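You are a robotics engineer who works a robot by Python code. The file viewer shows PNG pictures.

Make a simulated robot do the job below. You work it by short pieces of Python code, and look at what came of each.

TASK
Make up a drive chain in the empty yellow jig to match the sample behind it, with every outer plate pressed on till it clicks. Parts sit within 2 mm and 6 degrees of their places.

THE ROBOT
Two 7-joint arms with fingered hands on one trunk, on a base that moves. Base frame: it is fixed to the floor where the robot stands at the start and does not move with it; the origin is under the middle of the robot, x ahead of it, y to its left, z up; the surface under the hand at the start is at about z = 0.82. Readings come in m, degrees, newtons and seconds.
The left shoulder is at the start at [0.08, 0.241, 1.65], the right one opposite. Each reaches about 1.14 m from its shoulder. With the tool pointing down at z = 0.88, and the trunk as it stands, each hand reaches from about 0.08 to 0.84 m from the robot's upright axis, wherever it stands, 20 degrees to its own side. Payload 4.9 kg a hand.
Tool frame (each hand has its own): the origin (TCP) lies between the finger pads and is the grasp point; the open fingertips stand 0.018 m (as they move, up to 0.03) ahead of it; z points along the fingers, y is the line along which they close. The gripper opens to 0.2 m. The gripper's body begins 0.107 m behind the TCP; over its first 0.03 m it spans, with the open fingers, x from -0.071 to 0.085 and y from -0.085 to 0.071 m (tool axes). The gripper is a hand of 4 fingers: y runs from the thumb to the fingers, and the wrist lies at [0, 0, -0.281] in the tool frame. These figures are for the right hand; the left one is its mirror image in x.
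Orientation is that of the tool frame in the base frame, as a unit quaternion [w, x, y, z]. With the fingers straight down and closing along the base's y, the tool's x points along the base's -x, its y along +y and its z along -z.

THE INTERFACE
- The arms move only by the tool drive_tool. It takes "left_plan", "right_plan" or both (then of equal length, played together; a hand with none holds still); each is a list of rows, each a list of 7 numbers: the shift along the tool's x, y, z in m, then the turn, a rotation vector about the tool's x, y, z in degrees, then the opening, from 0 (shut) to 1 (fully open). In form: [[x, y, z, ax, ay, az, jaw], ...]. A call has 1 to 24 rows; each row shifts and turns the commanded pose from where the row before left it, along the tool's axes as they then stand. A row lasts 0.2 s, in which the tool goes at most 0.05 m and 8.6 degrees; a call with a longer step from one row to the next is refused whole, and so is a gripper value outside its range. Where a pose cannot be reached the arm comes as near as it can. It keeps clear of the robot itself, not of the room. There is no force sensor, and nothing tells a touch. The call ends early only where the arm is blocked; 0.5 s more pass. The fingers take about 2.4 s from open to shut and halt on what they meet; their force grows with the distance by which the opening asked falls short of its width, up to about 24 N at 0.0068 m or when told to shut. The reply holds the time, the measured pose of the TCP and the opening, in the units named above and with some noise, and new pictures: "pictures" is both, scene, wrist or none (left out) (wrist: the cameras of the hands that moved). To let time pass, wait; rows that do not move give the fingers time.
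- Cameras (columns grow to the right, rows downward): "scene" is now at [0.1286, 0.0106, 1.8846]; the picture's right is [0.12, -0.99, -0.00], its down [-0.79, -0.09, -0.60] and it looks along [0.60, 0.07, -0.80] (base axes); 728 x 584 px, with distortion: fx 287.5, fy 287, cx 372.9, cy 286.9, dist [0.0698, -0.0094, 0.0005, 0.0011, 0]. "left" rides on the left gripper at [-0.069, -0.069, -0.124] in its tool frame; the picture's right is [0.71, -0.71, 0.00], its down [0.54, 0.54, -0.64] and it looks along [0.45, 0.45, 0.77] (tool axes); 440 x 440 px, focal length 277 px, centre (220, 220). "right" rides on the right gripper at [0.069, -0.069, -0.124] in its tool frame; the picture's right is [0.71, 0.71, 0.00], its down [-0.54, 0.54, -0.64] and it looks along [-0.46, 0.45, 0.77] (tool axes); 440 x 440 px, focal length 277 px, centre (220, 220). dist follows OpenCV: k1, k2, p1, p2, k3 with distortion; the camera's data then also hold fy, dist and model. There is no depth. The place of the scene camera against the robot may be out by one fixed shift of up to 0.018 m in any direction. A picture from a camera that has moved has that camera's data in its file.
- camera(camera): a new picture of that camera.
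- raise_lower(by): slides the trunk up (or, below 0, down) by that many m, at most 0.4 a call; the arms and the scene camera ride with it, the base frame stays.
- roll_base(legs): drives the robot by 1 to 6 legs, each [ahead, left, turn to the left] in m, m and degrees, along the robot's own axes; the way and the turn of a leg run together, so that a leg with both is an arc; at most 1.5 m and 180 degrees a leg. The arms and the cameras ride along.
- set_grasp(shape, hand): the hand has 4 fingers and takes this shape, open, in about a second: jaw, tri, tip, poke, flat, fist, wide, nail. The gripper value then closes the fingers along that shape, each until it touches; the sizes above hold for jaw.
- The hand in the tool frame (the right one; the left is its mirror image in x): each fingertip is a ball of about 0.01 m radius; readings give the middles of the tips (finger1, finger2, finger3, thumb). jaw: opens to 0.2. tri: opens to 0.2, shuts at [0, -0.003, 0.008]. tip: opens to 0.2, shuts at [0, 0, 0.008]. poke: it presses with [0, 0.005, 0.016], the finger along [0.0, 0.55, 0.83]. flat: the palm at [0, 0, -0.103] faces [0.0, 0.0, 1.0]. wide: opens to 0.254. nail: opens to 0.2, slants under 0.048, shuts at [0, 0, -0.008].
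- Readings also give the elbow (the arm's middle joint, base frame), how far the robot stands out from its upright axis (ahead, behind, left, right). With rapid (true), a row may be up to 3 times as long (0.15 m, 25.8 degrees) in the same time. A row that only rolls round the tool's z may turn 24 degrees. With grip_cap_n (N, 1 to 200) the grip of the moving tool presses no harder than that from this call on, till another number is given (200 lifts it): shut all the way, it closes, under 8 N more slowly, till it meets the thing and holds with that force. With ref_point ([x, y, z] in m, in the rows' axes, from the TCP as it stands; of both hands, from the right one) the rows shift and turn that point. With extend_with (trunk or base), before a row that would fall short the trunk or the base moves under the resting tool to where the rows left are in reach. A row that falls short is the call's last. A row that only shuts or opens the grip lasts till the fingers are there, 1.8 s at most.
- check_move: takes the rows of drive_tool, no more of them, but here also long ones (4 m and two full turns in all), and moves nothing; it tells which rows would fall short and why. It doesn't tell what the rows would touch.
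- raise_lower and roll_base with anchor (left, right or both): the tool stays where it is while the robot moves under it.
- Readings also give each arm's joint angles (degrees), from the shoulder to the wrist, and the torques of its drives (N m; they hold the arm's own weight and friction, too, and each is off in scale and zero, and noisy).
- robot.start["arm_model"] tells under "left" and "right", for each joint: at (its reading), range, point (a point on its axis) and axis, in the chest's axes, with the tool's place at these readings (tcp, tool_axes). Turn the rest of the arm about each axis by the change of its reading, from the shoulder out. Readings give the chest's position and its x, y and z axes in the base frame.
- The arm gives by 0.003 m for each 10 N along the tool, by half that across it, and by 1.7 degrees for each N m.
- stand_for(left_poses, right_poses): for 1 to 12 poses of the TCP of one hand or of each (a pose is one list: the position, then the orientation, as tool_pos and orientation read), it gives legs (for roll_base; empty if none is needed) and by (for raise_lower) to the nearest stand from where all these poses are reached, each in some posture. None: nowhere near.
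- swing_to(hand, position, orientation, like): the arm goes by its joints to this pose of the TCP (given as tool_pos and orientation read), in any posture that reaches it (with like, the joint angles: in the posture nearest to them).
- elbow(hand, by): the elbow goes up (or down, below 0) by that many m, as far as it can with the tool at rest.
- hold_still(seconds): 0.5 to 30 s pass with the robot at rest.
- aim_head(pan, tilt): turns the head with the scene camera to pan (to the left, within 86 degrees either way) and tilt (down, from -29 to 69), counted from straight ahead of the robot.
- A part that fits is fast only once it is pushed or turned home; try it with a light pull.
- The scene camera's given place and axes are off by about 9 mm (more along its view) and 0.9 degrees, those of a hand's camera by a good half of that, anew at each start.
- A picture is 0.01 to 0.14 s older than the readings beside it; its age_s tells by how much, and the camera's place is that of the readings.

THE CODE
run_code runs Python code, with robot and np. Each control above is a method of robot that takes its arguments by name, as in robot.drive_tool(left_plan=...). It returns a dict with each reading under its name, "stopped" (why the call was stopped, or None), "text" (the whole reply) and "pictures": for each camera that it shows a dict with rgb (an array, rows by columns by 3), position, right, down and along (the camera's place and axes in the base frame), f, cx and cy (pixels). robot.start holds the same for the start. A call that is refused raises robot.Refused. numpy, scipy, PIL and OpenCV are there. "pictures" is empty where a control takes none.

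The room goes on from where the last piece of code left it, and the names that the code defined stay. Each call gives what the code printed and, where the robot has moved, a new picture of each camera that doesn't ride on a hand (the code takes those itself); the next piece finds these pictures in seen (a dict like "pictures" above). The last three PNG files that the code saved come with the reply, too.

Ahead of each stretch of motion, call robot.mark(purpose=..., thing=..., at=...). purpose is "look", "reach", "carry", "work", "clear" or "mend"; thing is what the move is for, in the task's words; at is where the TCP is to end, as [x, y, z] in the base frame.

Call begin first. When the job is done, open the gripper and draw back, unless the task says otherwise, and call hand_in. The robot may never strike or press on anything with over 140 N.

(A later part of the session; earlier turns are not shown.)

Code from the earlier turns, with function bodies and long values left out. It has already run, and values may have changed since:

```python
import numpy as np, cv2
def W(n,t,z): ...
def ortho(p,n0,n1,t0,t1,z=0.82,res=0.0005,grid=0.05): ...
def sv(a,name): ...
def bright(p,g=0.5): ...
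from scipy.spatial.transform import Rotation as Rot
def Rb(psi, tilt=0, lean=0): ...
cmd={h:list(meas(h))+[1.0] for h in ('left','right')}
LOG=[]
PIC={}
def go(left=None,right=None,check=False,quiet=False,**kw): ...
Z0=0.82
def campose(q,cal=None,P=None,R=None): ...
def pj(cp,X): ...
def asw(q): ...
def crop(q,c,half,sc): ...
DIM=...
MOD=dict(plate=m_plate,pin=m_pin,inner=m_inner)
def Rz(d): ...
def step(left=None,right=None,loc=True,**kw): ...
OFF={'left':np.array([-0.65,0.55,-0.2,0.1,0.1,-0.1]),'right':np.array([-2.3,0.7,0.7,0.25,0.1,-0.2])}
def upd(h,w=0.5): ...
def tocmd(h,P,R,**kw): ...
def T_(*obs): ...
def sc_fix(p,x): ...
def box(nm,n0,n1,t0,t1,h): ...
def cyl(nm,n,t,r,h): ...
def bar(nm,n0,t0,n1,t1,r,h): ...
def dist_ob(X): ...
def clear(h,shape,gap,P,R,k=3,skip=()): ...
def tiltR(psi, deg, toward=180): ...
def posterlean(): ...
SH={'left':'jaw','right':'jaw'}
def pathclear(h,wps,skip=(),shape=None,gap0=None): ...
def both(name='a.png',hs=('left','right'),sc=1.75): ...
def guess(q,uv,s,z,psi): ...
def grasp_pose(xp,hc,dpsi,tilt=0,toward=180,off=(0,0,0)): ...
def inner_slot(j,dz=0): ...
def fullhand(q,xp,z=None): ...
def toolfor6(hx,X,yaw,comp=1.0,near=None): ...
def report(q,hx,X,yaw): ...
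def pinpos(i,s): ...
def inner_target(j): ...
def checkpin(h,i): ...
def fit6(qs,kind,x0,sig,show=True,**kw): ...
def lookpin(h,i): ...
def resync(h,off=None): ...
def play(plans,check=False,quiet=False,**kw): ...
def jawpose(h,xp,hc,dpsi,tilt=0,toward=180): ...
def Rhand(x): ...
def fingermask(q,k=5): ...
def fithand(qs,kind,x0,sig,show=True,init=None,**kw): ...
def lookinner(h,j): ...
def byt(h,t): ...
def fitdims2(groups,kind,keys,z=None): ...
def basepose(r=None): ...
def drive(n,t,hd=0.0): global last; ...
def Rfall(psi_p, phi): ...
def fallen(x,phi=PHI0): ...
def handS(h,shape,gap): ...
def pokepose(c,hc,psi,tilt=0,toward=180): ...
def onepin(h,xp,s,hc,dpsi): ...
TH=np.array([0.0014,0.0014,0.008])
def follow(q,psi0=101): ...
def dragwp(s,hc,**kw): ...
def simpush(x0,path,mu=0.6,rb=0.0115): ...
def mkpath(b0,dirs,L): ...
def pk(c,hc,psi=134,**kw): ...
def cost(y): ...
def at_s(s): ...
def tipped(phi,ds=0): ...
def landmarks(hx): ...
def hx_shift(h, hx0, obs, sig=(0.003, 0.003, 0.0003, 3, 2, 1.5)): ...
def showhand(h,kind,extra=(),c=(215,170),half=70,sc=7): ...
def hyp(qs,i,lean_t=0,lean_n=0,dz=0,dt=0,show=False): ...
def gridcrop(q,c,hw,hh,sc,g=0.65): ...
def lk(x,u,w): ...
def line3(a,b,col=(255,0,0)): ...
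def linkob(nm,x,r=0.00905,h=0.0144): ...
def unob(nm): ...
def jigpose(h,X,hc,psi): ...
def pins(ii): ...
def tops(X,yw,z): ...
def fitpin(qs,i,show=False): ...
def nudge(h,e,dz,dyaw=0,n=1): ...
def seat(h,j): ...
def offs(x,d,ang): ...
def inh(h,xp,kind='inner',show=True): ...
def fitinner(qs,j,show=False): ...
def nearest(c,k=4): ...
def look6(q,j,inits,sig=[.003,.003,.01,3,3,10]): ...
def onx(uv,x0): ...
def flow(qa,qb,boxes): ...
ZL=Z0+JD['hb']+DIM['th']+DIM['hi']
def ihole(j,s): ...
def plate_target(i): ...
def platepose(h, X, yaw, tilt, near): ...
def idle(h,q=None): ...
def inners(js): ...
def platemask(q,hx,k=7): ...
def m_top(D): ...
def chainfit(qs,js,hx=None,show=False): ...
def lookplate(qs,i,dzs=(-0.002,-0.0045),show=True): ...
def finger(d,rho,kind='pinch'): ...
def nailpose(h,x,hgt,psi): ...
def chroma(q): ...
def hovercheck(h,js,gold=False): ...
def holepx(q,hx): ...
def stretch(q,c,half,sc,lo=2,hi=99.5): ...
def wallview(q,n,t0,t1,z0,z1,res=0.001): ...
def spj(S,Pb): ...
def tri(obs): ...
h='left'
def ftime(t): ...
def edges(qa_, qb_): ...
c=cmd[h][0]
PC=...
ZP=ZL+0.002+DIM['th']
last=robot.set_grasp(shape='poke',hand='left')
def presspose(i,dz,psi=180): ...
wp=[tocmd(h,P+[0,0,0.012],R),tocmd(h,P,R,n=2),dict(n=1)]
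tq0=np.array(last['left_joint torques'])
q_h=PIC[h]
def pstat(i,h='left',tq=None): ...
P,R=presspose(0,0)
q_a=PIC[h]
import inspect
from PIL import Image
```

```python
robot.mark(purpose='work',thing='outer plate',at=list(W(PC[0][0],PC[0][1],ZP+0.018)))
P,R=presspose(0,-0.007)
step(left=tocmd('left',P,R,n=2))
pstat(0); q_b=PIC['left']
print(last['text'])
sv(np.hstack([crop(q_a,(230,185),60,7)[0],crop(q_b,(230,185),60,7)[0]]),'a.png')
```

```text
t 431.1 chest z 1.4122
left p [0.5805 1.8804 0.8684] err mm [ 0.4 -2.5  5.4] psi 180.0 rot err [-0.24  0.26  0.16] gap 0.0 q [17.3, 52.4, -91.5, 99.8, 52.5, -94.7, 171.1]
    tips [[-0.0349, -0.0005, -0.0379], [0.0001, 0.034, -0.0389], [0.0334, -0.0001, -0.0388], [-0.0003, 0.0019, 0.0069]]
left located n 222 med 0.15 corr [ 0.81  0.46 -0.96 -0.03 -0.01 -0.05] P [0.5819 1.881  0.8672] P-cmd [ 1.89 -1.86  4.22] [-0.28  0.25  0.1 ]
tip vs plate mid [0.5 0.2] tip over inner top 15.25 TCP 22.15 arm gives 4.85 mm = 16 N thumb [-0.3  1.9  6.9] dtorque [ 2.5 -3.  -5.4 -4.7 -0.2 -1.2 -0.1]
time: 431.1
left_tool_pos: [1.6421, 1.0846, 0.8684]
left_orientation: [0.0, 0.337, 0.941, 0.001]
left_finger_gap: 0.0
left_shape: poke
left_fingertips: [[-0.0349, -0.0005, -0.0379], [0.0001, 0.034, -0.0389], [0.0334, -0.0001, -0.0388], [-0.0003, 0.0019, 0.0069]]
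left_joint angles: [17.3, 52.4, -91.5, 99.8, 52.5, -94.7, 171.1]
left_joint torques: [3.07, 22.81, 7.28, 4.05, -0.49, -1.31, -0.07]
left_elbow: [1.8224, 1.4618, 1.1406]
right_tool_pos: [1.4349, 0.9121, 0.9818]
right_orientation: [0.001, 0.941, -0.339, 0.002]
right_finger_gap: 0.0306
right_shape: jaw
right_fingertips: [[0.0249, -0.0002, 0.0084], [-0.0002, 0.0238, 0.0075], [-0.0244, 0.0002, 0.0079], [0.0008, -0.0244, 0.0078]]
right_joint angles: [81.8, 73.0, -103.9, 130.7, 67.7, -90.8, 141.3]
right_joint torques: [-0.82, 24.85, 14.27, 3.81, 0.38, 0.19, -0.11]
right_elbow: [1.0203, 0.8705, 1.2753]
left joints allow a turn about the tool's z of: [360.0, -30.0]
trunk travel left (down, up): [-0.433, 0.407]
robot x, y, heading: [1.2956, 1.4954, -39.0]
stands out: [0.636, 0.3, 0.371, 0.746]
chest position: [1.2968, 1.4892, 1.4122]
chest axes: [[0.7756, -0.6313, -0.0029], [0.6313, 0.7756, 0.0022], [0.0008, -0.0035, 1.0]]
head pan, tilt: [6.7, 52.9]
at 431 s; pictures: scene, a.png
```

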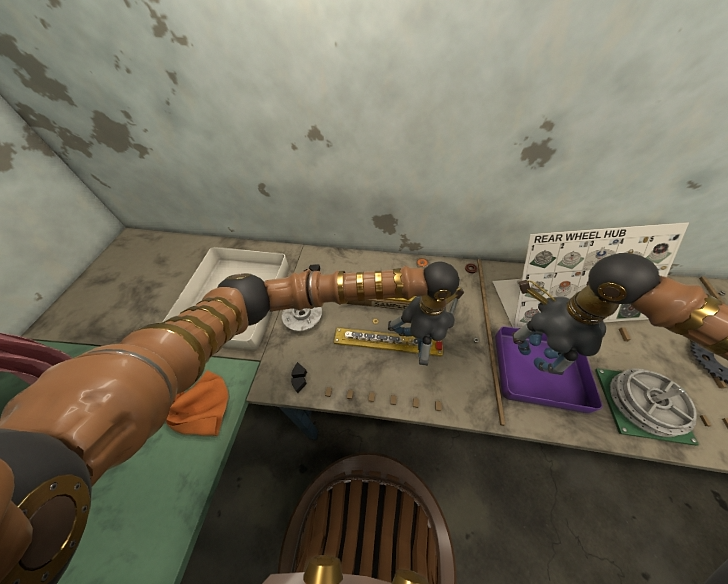

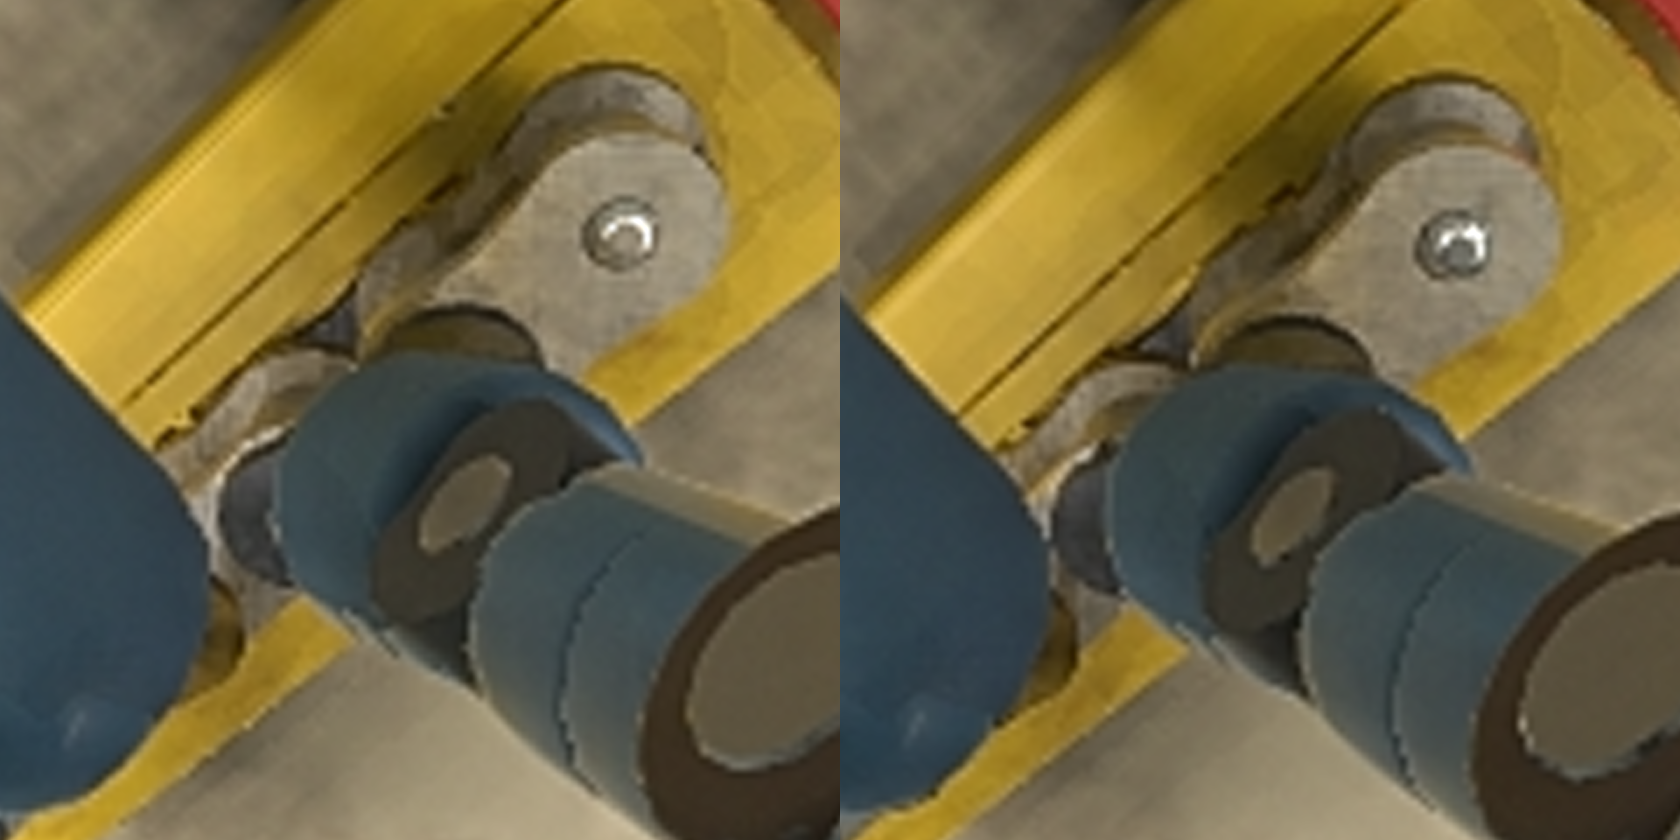

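```python
def jac(h,rd):
    A=robot.start['arm_model'][h]; dq=np.radians(np.array(rd[h+'_joint angles'])-A['at'])
    pts=np.array(A['point'],float); ax=np.array(A['axis'],float); tcp=np.array(A['tcp'],float)
    for k in range(7):
        Rk=Rot.from_rotvec(ax[k]/np.linalg.norm(ax[k])*dq[k]).as_matrix(); p0=pts[k].copy()
        for j in range(k+1,7): pts[j]=p0+Rk@(pts[j]-p0); ax[j]=Rk@ax[j]
        tcp=p0+Rk@(tcp-p0)
    return np.array([np.cross(ax[k],tcp-pts[k]) for k in range(7)]),tcp
def force(h='left',rd=None,t0=None):
    rd=rd or last; J,tcp=jac(h,rd); d=np.array(rd[h+'_joint torques'])-(tq0 if t0 is None else t0)
    f,res,_,_=np.linalg.lstsq(J,d,rcond=None); return f,d-J@f
J,tcp=jac('left',last); print(J.round(3),tcp); print(force())
```

```text
[[ 0.339  0.445  0.001]
 [ 0.519  0.162  0.326]
 [ 0.334 -0.141  0.362]
 [-0.279 -0.235  0.253]
 [-0.277 -0.042 -0.002]
 [ 0.042 -0.278  0.001]
 [ 0.    -0.     0.   ]] [ 0.5213 -0.0975 -0.5431]
(array([  0.7595,   4.953 , -13.2483]), array([ 0.0629,  0.1209, -0.1182,  0.0138,  0.1767,  0.1931, -0.1099]))
at 431 s; pictures: none, as the robot has not moved
```

```python
P,R=presspose(0,-0.011); P=P+[0,-0.001,0]
step(left=tocmd('left',P,R,n=2))
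pstat(0); q_c=PIC['left']; print(force()[0].round(1))
sv(np.hstack([crop(q_b,(230,185),60,7)[0],crop(q_c,(230,185),60,7)[0]]),'a.png')
```

```text
t 432.0 chest z 1.4142
left p [0.5815 1.8796 0.8677] err mm [ 1.5 -2.3  8.7] psi 180.0 rot err [-0.24  0.26  0.16] gap 0.0 q [17.1, 52.3, -91.3, 99.5, 52.5, -94.7, 171.0]
    tips [[-0.0349, -0.0005, -0.0379], [0.0001, 0.034, -0.0389], [0.0334, -0.0001, -0.0388], [-0.0006, 0.0031, 0.0066]]
left located n 346 med 0.14 corr [ 0.36  0.7  -0.9  -0.04 -0.04 -0.02] P [0.5821 1.8798 0.8665] P-cmd [ 2.07 -2.1   7.54] [-0.29  0.24  0.13]
tip vs plate mid [1.  0.2] tip over inner top 14.88 TCP 21.47 arm gives 8.17 mm = 27 N thumb [-0.6  3.1  6.6] dtorque [ 2.5 -5.2 -7.2 -7.  -0.5 -1.2 -0.1]
[  2.    4.1 -20.8]
at 432 s; pictures: scene, a.png
```

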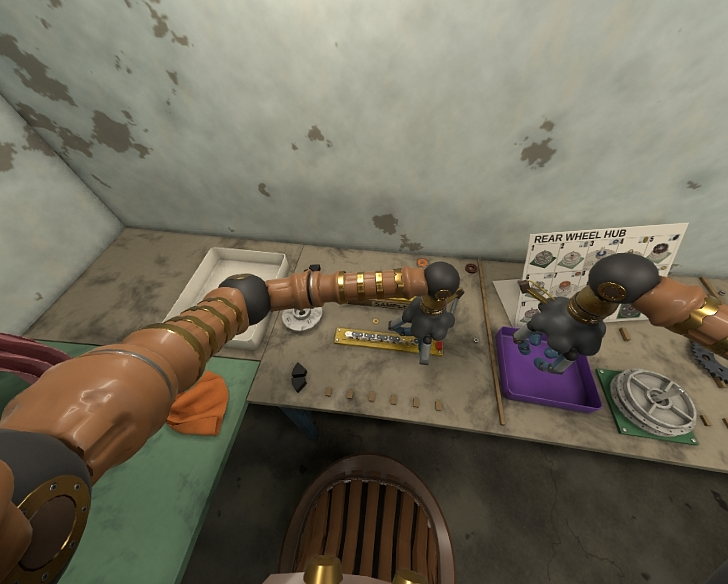

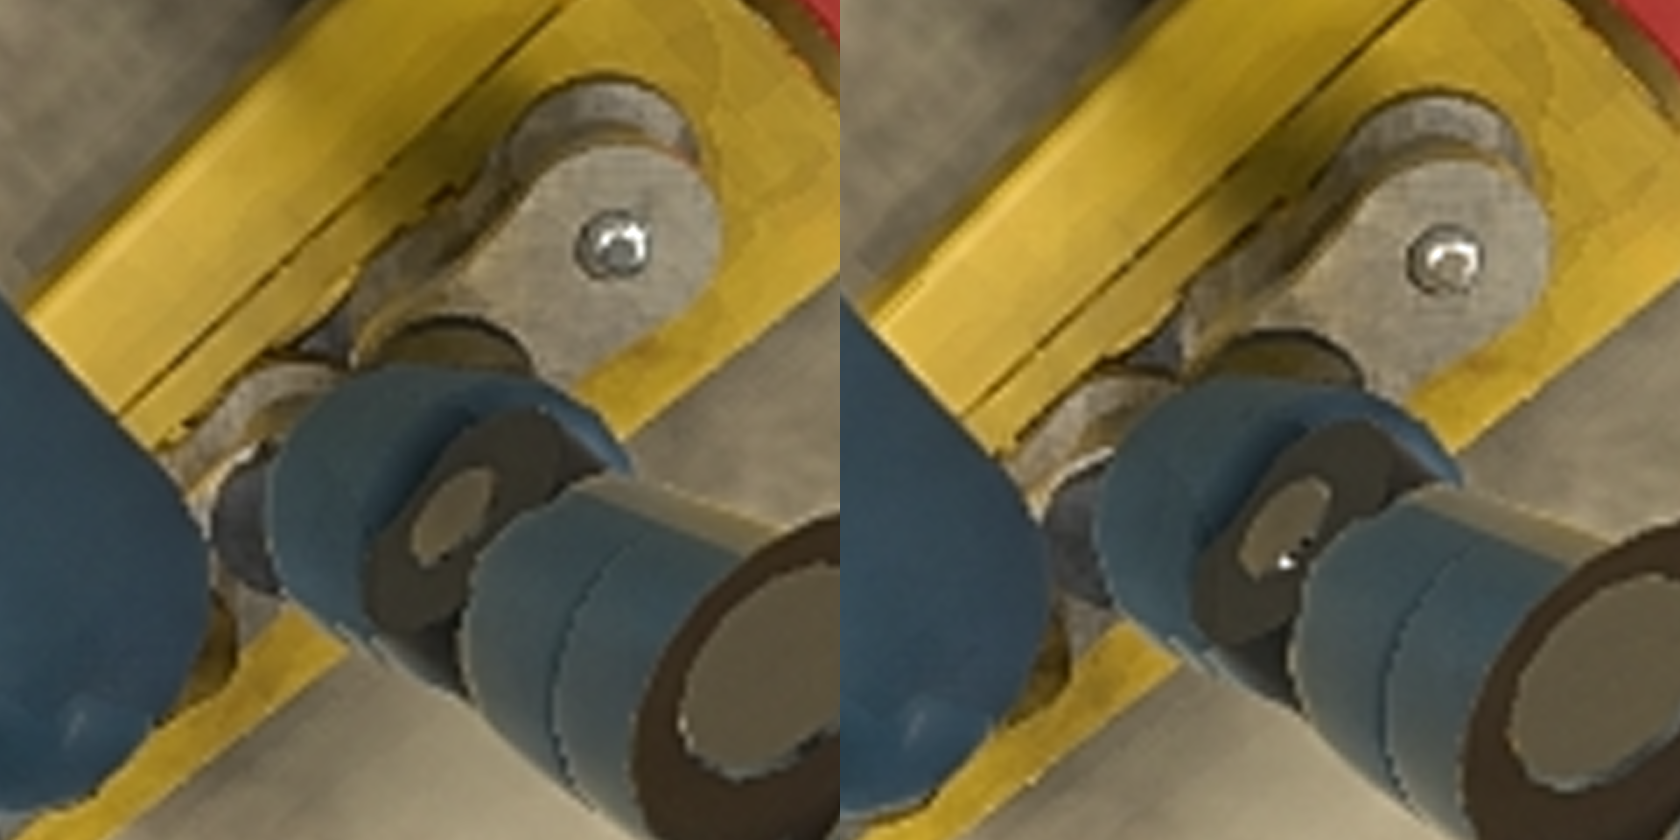

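```python
ims=[ortho(asw(bright(q,0.7)),0.562,0.598,1.838,1.908,z=ZL,res=0.00008,grid=0.005) for q in (q_h,q_a,q_b,q_c)]
sv(np.vstack([np.hstack(ims[:2]),np.hstack(ims[2:])]),'a.png')
for q in (q_h,q_c): print(campose(q)[0])
```

```text
[0.6529 1.8207 0.9994]
[0.6523 1.8155 0.9905]
at 432 s; pictures: a.png
```

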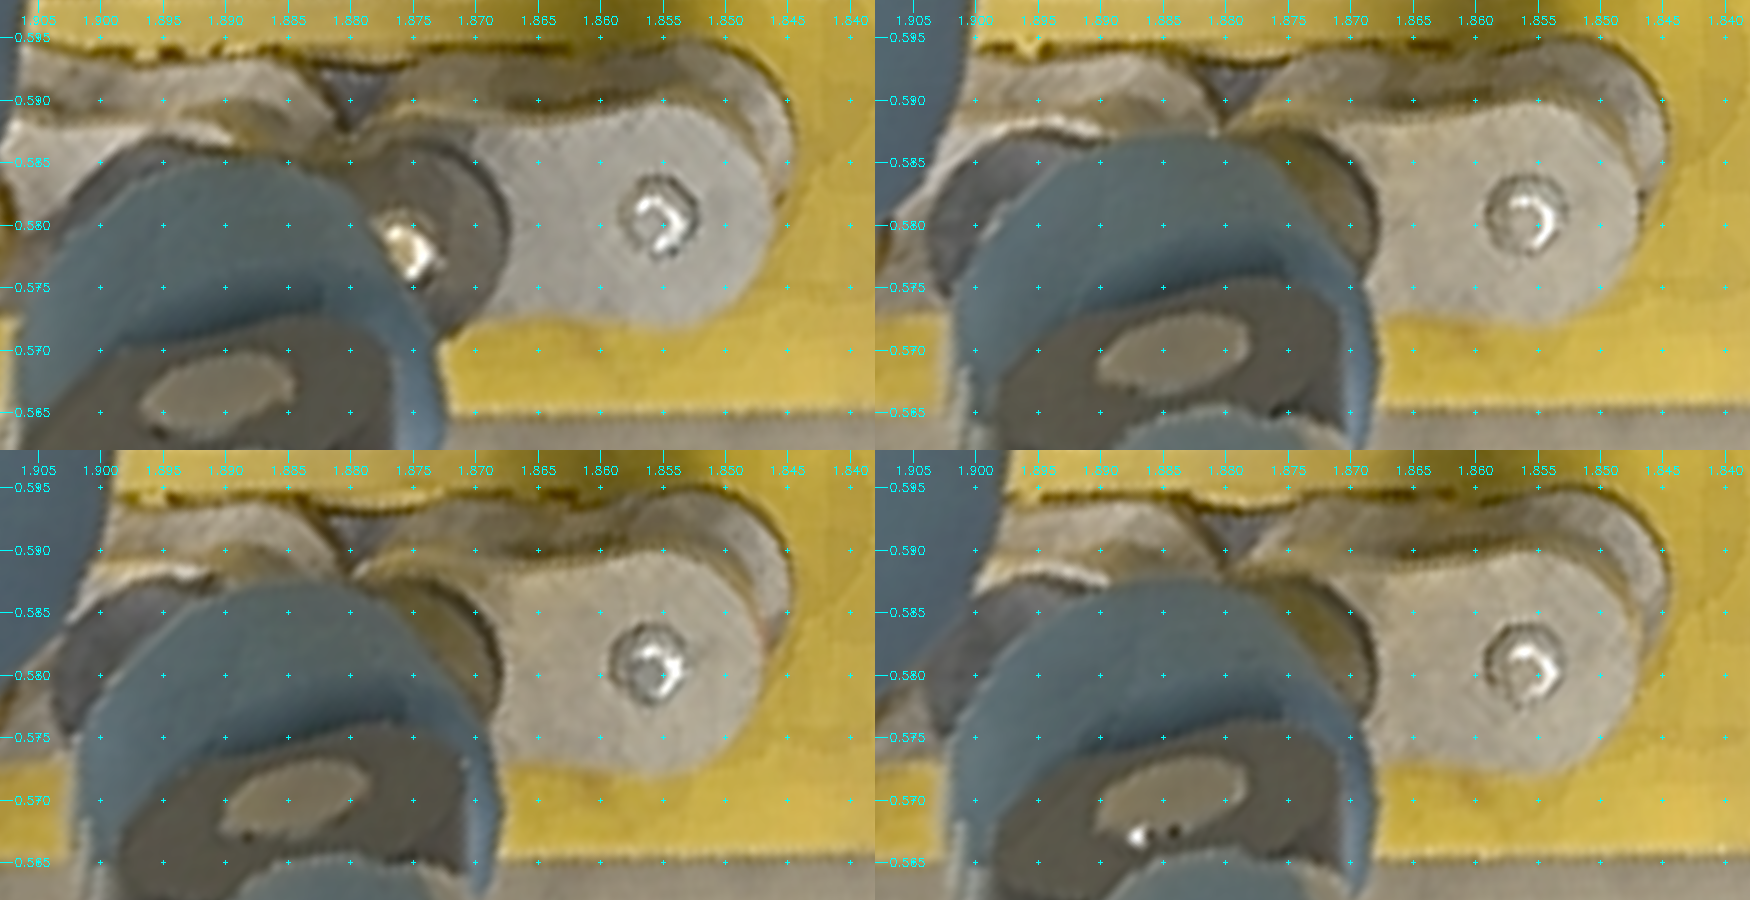

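```python
P,R=presspose(0,-0.015); P=P+[-0.0005,-0.002,0]
step(left=tocmd('left',P,R,n=2))
pstat(0); q_d=PIC['left']; print(force()[0].round(1))
ims=[ortho(asw(bright(q,0.7)),0.562,0.598,1.838,1.908,z=ZL,res=0.00008,grid=0.005) for q in (q_h,q_b,q_c,q_d)]
sv(np.vstack([np.hstack(ims[:2]),np.hstack(ims[2:])]),'a.png')
```

```text
t 433.2 chest z 1.4142
left p [0.5794 1.8765 0.8653] err mm [-0.2 -4.3 10.3] psi 180.0 rot err [-0.24  0.26  0.16] gap 0.0 q [16.9, 52.2, -91.3, 99.3, 52.3, -94.6, 171.0]
    tips [[-0.0349, -0.0005, -0.0379], [0.0001, 0.034, -0.0389], [0.0334, -0.0001, -0.0388], [0.0002, 0.0025, 0.005]]
left located n 328 med 0.20 corr [ 1.7   1.99  0.17 -0.07 -0.05 -0.03] P [0.5822 1.8787 0.8654] P-cmd [ 2.66 -2.16 10.44] [-0.3   0.16  0.14]
tip vs plate mid [ 0.3 -1.5] tip over inner top 15.37 TCP 20.37 arm gives 11.07 mm = 37 N thumb [0.2 2.5 5. ] dtorque [  1.8  -8.4 -10.2  -9.   -0.1  -1.3  -0. ]
[  1.3   3.7 -29. ]
at 434 s; pictures: scene, a.png
```

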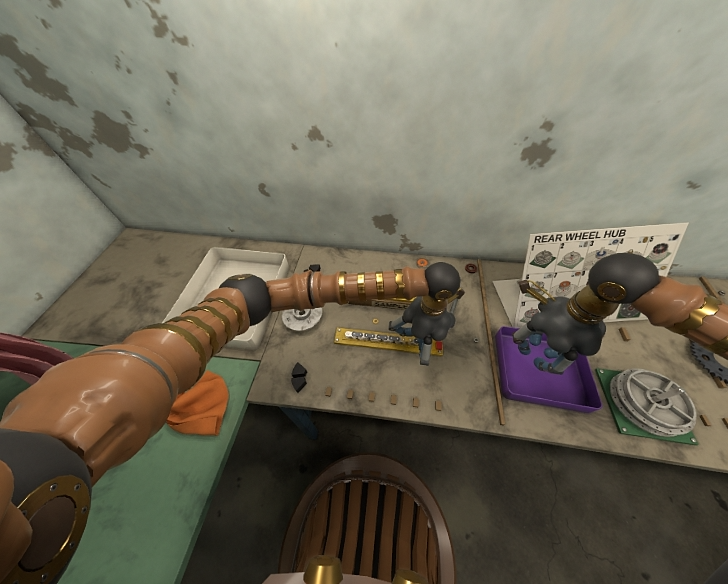

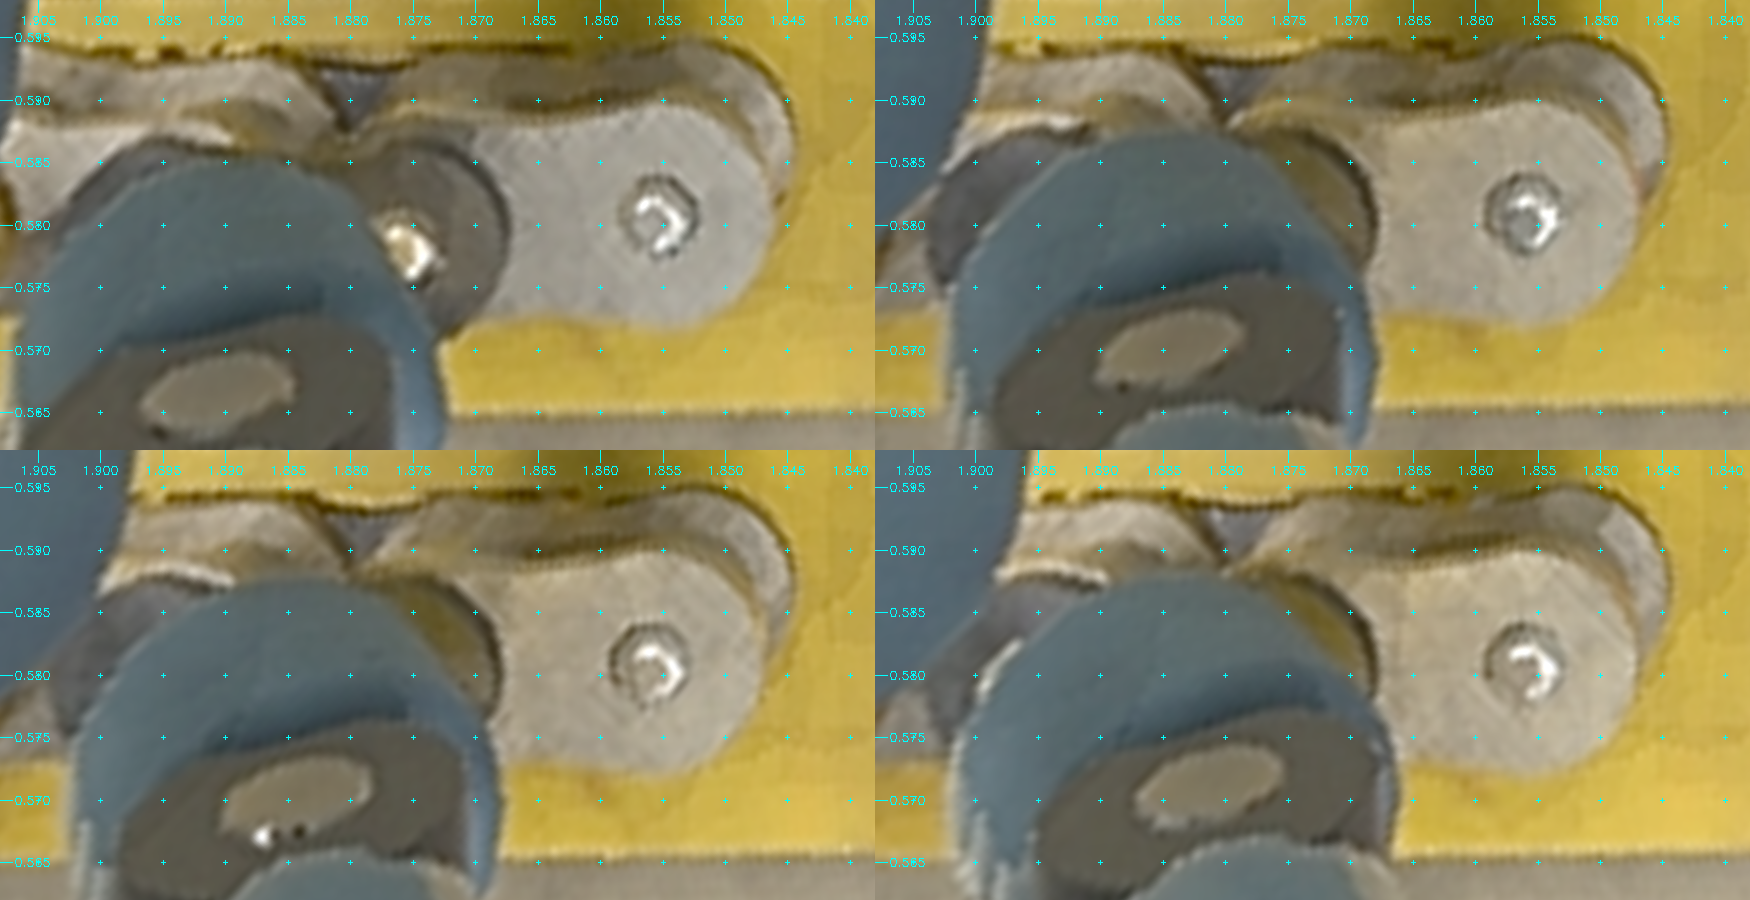

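```python
P,R=presspose(0,-0.0195); P=P+[-0.001,-0.0015,0]
step(left=tocmd('left',P,R,n=2))
pstat(0); q_e=PIC['left']; print(force()[0].round(1))
ims=[ortho(asw(bright(q,0.7)),0.562,0.598,1.838,1.908,z=ZL,res=0.00008,grid=0.005) for q in (q_h,q_b,q_d,q_e)]
sv(np.vstack([np.hstack(ims[:2]),np.hstack(ims[2:])]),'a.png')
```

```text
t 435.5 chest z 1.4152
left p [0.5792 1.8769 0.8655] err mm [ 0.1 -4.5 15. ] psi 180.0 rot err [-0.49 -0.07  0.16] gap 0.0 q [17.1, 52.0, -91.4, 99.5, 51.9, -94.5, 170.9]
    tips [[-0.0349, -0.0005, -0.0379], [0.0001, 0.034, -0.0389], [0.0334, -0.0001, -0.0388], [-0.0002, 0.0027, 0.0055]]
left located n 481 med 0.13 corr [ 2.07  1.41 -0.21 -0.   -0.04 -0.03] P [0.582  1.879  0.8655] P-cmd [ 2.96 -2.35 15.08] [-0.44 -0.15  0.14]
tip vs plate mid [ 0.6 -1. ] tip over inner top 15.00 TCP 20.51 arm gives 15.71 mm = 52 N thumb [-0.2  2.7  5.5] dtorque [  0.5 -12.4 -14.9 -11.    0.3  -0.9   0. ]
[ -0.1   2.3 -40. ]
at 436 s; pictures: scene, a.png
```

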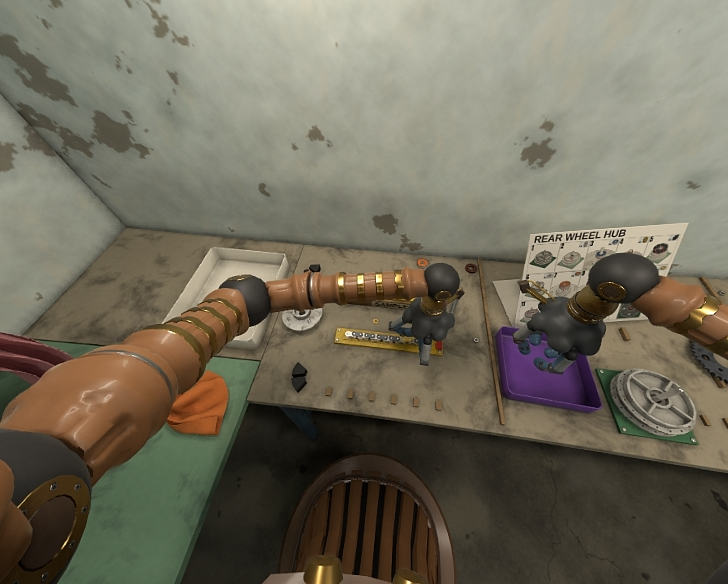

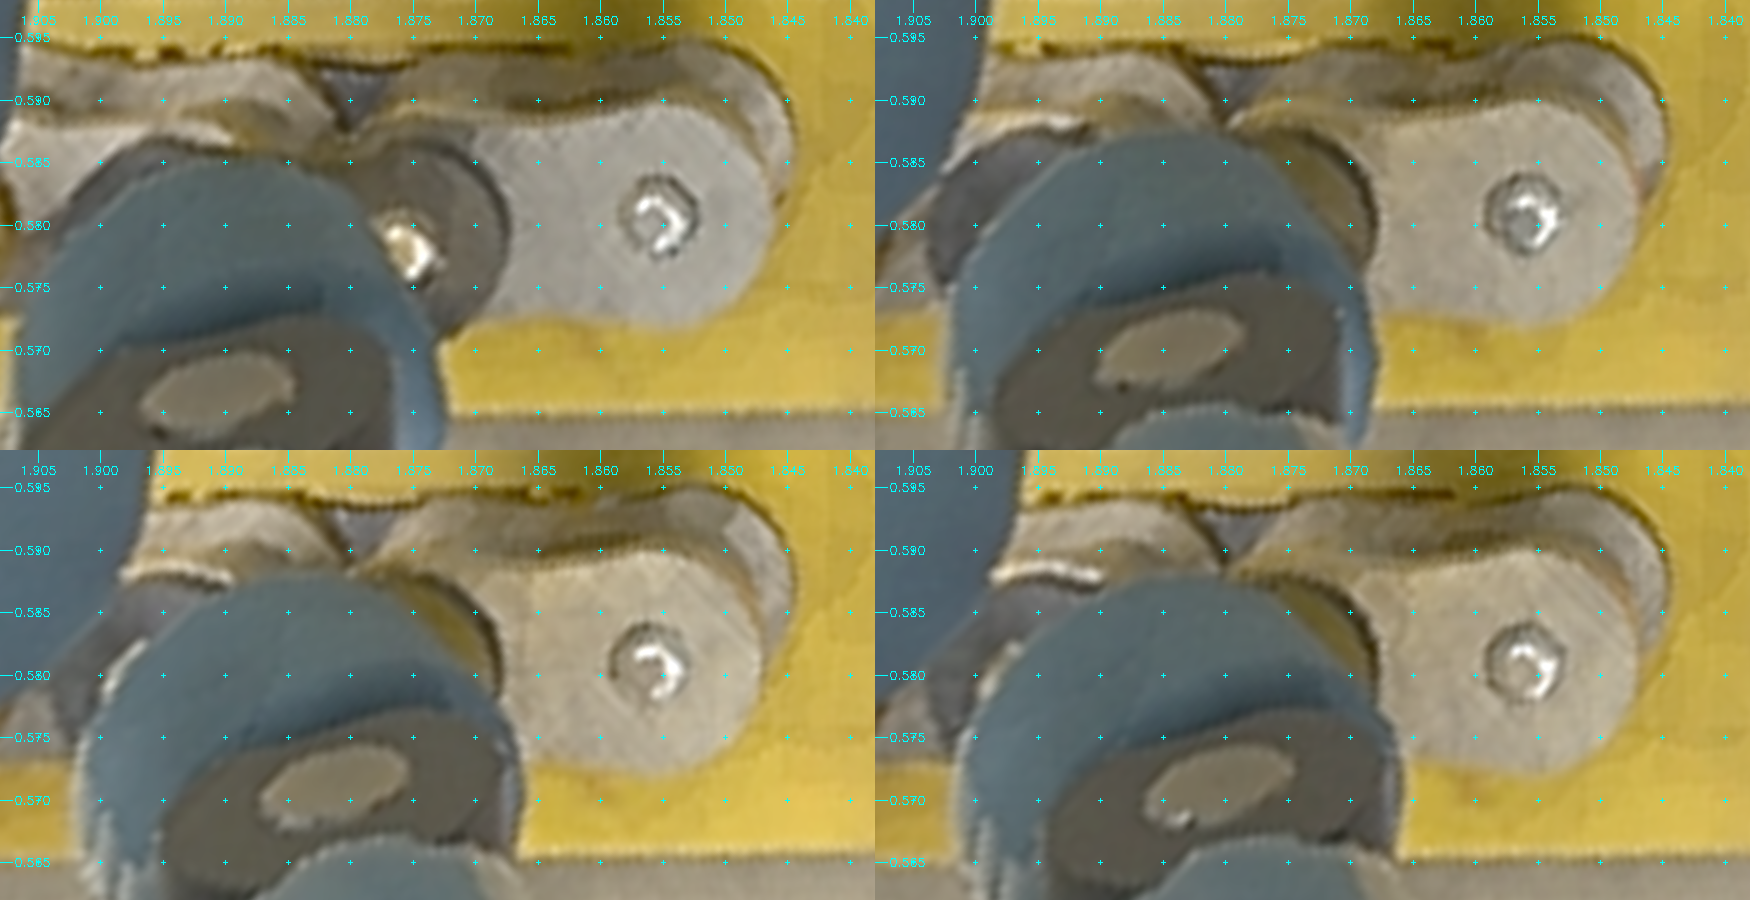

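```python
robot.mark(purpose='reach',thing='outer plate',at=list(W(PC[1][0],PC[1][1],ZP+0.026)))
P0,R=presspose(0,0.007); P1,_=presspose(1,0.007)
step(left=[tocmd('left',P0+[0,-0.001,0],R,n=2),tocmd('left',P1,R,n=2)])
q_1h=PIC['left']; print(force()[0].round(1)); pstat(1)
o=lookplate([q_1h],0)
ims=[ortho(asw(bright(q,0.7)),0.562,0.598,1.838,1.938,z=ZL,res=0.00007,grid=0.005) for q in (q_h,q_1h)]
sv(np.vstack(ims),'a.png')
```

```text
t 437.8 chest z 1.4165
left p [0.5808 1.9208 0.877 ] err mm [ 0.7 -0.7  0. ] psi -179.9 rot err [-0.6   0.25  0.31] gap 0.0 q [23.7, 51.7, -93.1, 104.5, 51.9, -96.3, 169.4]
    tips [[-0.0349, -0.0003, -0.0388], [0.0001, 0.034, -0.0389], [0.0334, -0.0001, -0.0388], [0.0006, -0.001, 0.0081]]
left located n 24 med 0.23 corr [ 1.35  0.99  0.09  0.01 -0.02 -0.01] P [0.5828 1.9222 0.8769] P-cmd [ 2.61  0.75 -0.04] [-0.54  0.19  0.28]
[-0.6  0.1 -1.1]
tip vs plate mid [ 0.4 -0.1] tip over inner top 23.79 TCP 31.89 arm gives 0.59 mm = 2 N thumb [ 0.6 -1.   8.1] dtorque [ 0.2 -1.1 -0.2 -0.1  0.2 -0.1 -0.1]
hole distance 19.78
plate [0.5808 1.8843 0.8472] yaw, lean n,t [90.2  1.2 -0.9] sd [0.12 0.06 0.22 0.45 0.66 0.87] rms 10.9
  vs target [ 0.46  0.22 -3.57] underside over inner top 2.13
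plate [0.5807 1.8843 0.8469] yaw, lean n,t [90.3  1.3 -0.8] sd [0.13 0.07 0.24 0.47 0.66 0.84] rms 11.0
  vs target [ 0.34  0.25 -3.79] underside over inner top 1.91
at 438 s; pictures: scene, a.png
```

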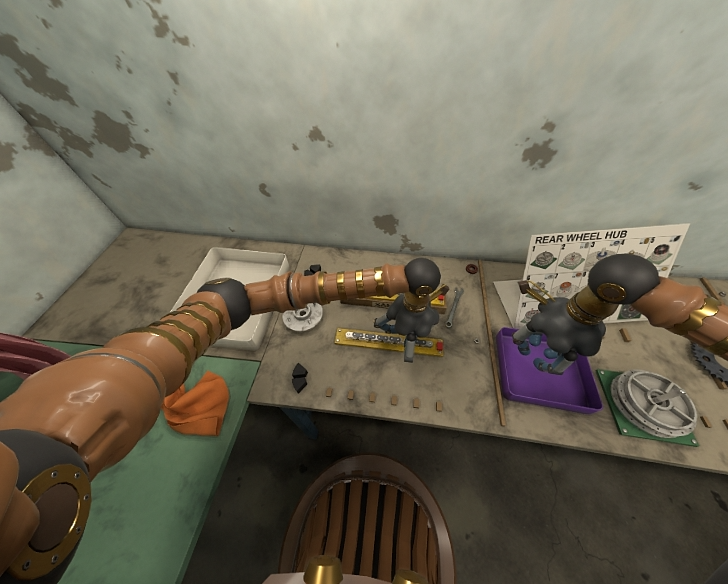

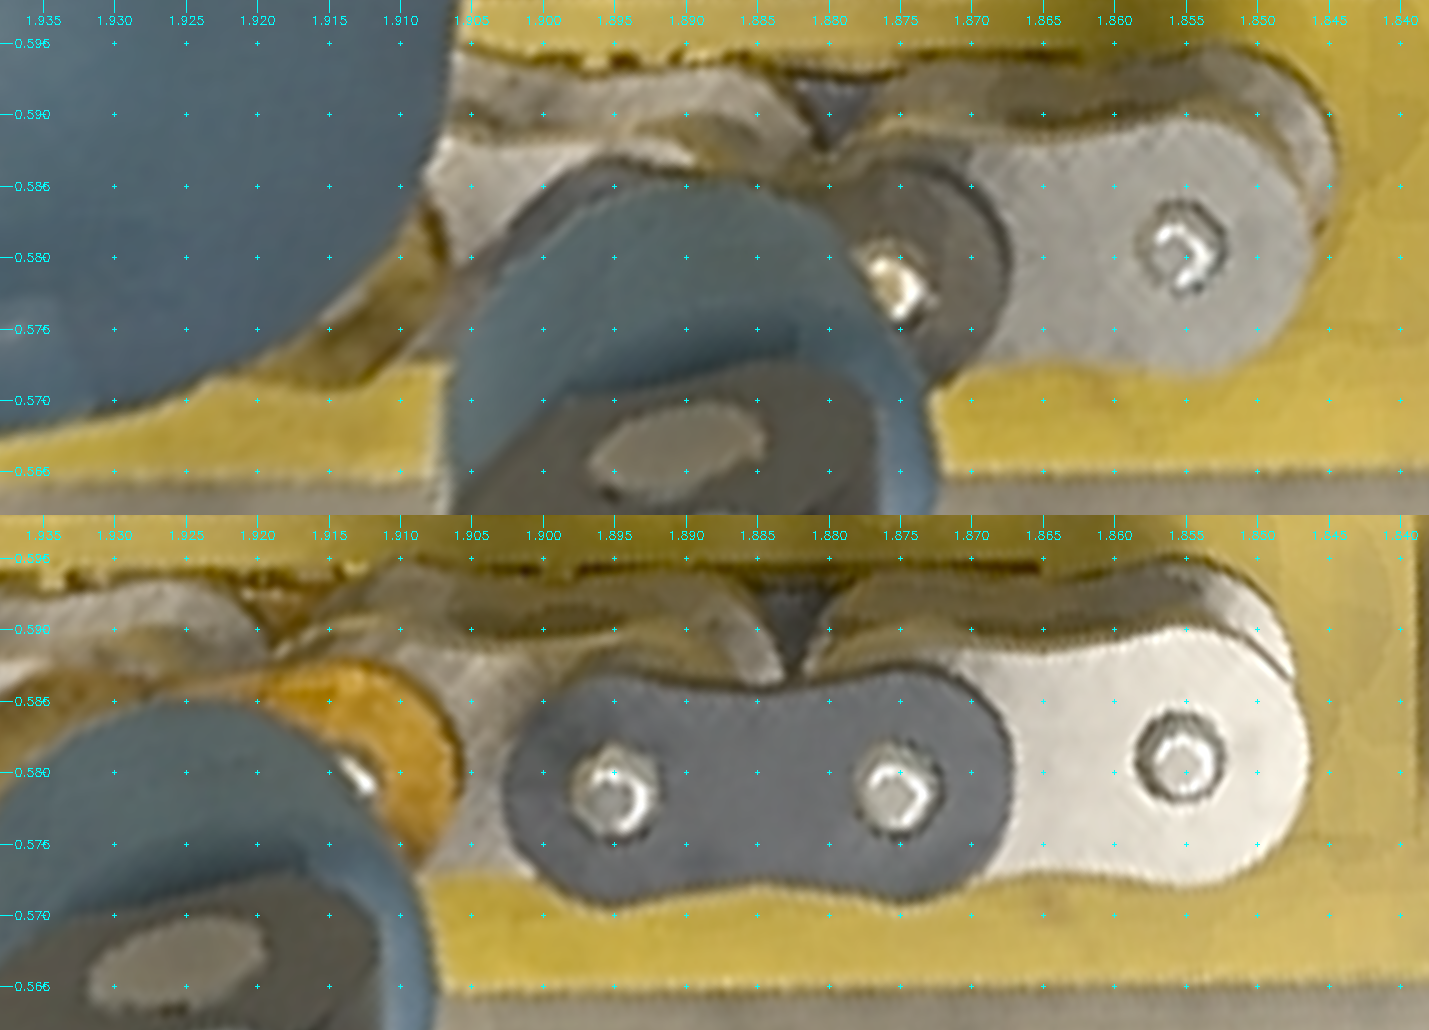

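```python
print(len(LOG))
S=np.array([0.737,1.98,Z0+0.065])
c=[]
for q in LOG:
    if 'P' not in q or 'rgb' not in q: continue
    cp=campose(q)
    for t in (1.885,1.92,1.96,2.0,2.04,2.075):
        X=np.array([0.737,t,Z0+0.065]); d=cp[1].T@(X-cp[0])
        if d[2]>0.05 and abs(d[0]/d[2])<0.75 and abs(d[1]/d[2])<0.75: c.append((d[2],q['id'],q['h'],t,(220+277*d[:2]/d[2]).round(),(cp[0]-X).round(3)))
c.sort(key=lambda a:a[0])
for a in c[:40]: print(a)
```

```text
327
(np.float64(0.17499710912662922), 49, 'left', 2.075, array([421., 150.]), array([ 0.113, -0.1  ,  0.161]))
(np.float64(0.1837588782008955), 22, 'right', 1.92, array([427., 330.]), array([-0.208,  0.079,  0.093]))
(np.float64(0.18875129502072424), 20, 'right', 1.92, array([421., 321.]), array([-0.207,  0.08 ,  0.099]))
(np.float64(0.18880851939948057), 235, 'left', 2.04, array([ 22., 336.]), array([-0.224, -0.032,  0.095]))
(np.float64(0.18896173534453556), 236, 'left', 2.04, array([ 22., 336.]), array([-0.224, -0.032,  0.095]))
(np.float64(0.19179884330670205), 202, 'right', 2.0, array([417., 342.]), array([-0.23 ,  0.028,  0.093]))
(np.float64(0.19255775366146335), 201, 'right', 2.0, array([416., 340.]), array([-0.23 ,  0.028,  0.094]))
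(np.float64(0.1927564351296705), 229, 'right', 1.96, array([413., 341.]), array([-0.229,  0.025,  0.095]))
(np.float64(0.19291081533350332), 230, 'right', 1.96, array([413., 340.]), array([-0.229,  0.025,  0.095]))
(np.float64(0.19362619512388474), 234, 'left', 2.04, array([ 27., 330.]), array([-0.225, -0.032,  0.101]))
(np.float64(0.1964674040402714), 233, 'left', 2.04, array([ 28., 321.]), array([-0.223, -0.033,  0.106]))
(np.float64(0.19647023453759732), 232, 'left', 2.04, array([ 28., 321.]), array([-0.223, -0.033,  0.106]))
(np.float64(0.19652612239593997), 15, 'left', 2.075, array([ 22., 285.]), array([-0.2  , -0.075,  0.121]))
(np.float64(0.19747357665786508), 228, 'right', 1.96, array([409., 334.]), array([-0.23 ,  0.025,  0.1  ]))
(np.float64(0.20111254756882732), 200, 'right', 2.0, array([406., 329.]), array([-0.231,  0.026,  0.103]))
(np.float64(0.20114606286510048), 198, 'right', 2.0, array([406., 329.]), array([-0.232,  0.026,  0.103]))
(np.float64(0.20117033465529874), 199, 'right', 2.0, array([406., 328.]), array([-0.232,  0.026,  0.103]))
(np.float64(0.20225003995022914), 227, 'right', 1.96, array([406., 324.]), array([-0.23 ,  0.026,  0.106]))
(np.float64(0.20230757106947841), 225, 'right', 1.96, array([406., 324.]), array([-0.23 ,  0.026,  0.106]))
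(np.float64(0.20292002262038233), 22, 'right', 1.885, array([383., 352.]), array([-0.208,  0.114,  0.093]))
(np.float64(0.2038541490681199), 235, 'left', 2.075, array([ 70., 355.]), array([-0.224, -0.067,  0.095]))
(np.float64(0.20400744264697684), 236, 'left', 2.075, array([ 70., 354.]), array([-0.224, -0.067,  0.095]))
(np.float64(0.20794730595231325), 20, 'right', 1.885, array([378., 343.]), array([-0.207,  0.115,  0.099]))
(np.float64(0.20840511539097015), 178, 'right', 1.885, array([426., 330.]), array([-0.158,  0.195,  0.106]))
(np.float64(0.20843164732941732), 179, 'right', 1.885, array([426., 330.]), array([-0.158,  0.195,  0.106]))
(np.float64(0.20845346541969528), 202, 'right', 1.96, array([363., 361.]), array([-0.23 ,  0.068,  0.093]))
(np.float64(0.208458395854851), 177, 'right', 1.885, array([426., 330.]), array([-0.158,  0.195,  0.106]))
(np.float64(0.20849489287462405), 229, 'right', 1.92, array([360., 361.]), array([-0.229,  0.065,  0.095]))
(np.float64(0.20864182396712844), 230, 'right', 1.92, array([359., 361.]), array([-0.229,  0.065,  0.095]))
(np.float64(0.2086568196244014), 182, 'right', 1.885, array([426., 331.]), array([-0.159,  0.196,  0.106]))
(np.float64(0.20868278913820976), 234, 'left', 2.075, array([ 73., 348.]), array([-0.225, -0.067,  0.101]))
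(np.float64(0.20871302864135594), 180, 'right', 1.885, array([426., 331.]), array([-0.159,  0.196,  0.106]))
(np.float64(0.2087275363237042), 181, 'right', 1.885, array([426., 331.]), array([-0.159,  0.196,  0.106]))
(np.float64(0.20924054649838683), 201, 'right', 1.96, array([363., 359.]), array([-0.23 ,  0.068,  0.094]))
(np.float64(0.20973067547984256), 43, 'right', 1.92, array([423., 366.]), array([-0.159,  0.216,  0.091]))
(np.float64(0.2100328227152728), 44, 'right', 1.92, array([424., 366.]), array([-0.159,  0.216,  0.091]))
(np.float64(0.2117252668162737), 233, 'left', 2.075, array([ 74., 340.]), array([-0.223, -0.068,  0.106]))
(np.float64(0.21173150001464755), 232, 'left', 2.075, array([ 74., 340.]), array([-0.223, -0.068,  0.106]))
(np.float64(0.2123148753518578), 46, 'right', 1.92, array([423., 361.]), array([-0.16 ,  0.216,  0.094]))
(np.float64(0.21268715200443994), 45, 'right', 1.92, array([423., 361.]), array([-0.16 ,  0.216,  0.094]))
at 438 s; pictures: none, as the robot has not moved
```

```python
byid={q['id']:q for q in LOG if 'id' in q}
ims=[]
for k,t in ((22,1.90),(202,1.975),(229,1.94),(235,2.06),(49,2.085),(20,1.90)):
    q=byid[k]; uv=pj(campose(q),[0.737,t,Z0+0.06]); ims.append(crop(bright(q,0.7),uv,48,6)[0])
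sv(np.vstack([np.hstack(ims[:3]),np.hstack(ims[3:])]),'a.png')
print(DIM); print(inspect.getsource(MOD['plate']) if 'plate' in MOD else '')
```

```text
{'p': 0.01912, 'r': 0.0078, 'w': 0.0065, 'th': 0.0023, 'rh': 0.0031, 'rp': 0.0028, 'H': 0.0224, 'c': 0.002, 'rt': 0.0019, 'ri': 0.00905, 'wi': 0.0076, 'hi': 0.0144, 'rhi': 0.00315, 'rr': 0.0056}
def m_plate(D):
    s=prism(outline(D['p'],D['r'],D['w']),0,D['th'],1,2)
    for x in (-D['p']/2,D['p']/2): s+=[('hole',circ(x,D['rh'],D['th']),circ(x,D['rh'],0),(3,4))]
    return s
at 438 s; pictures: a.png
```

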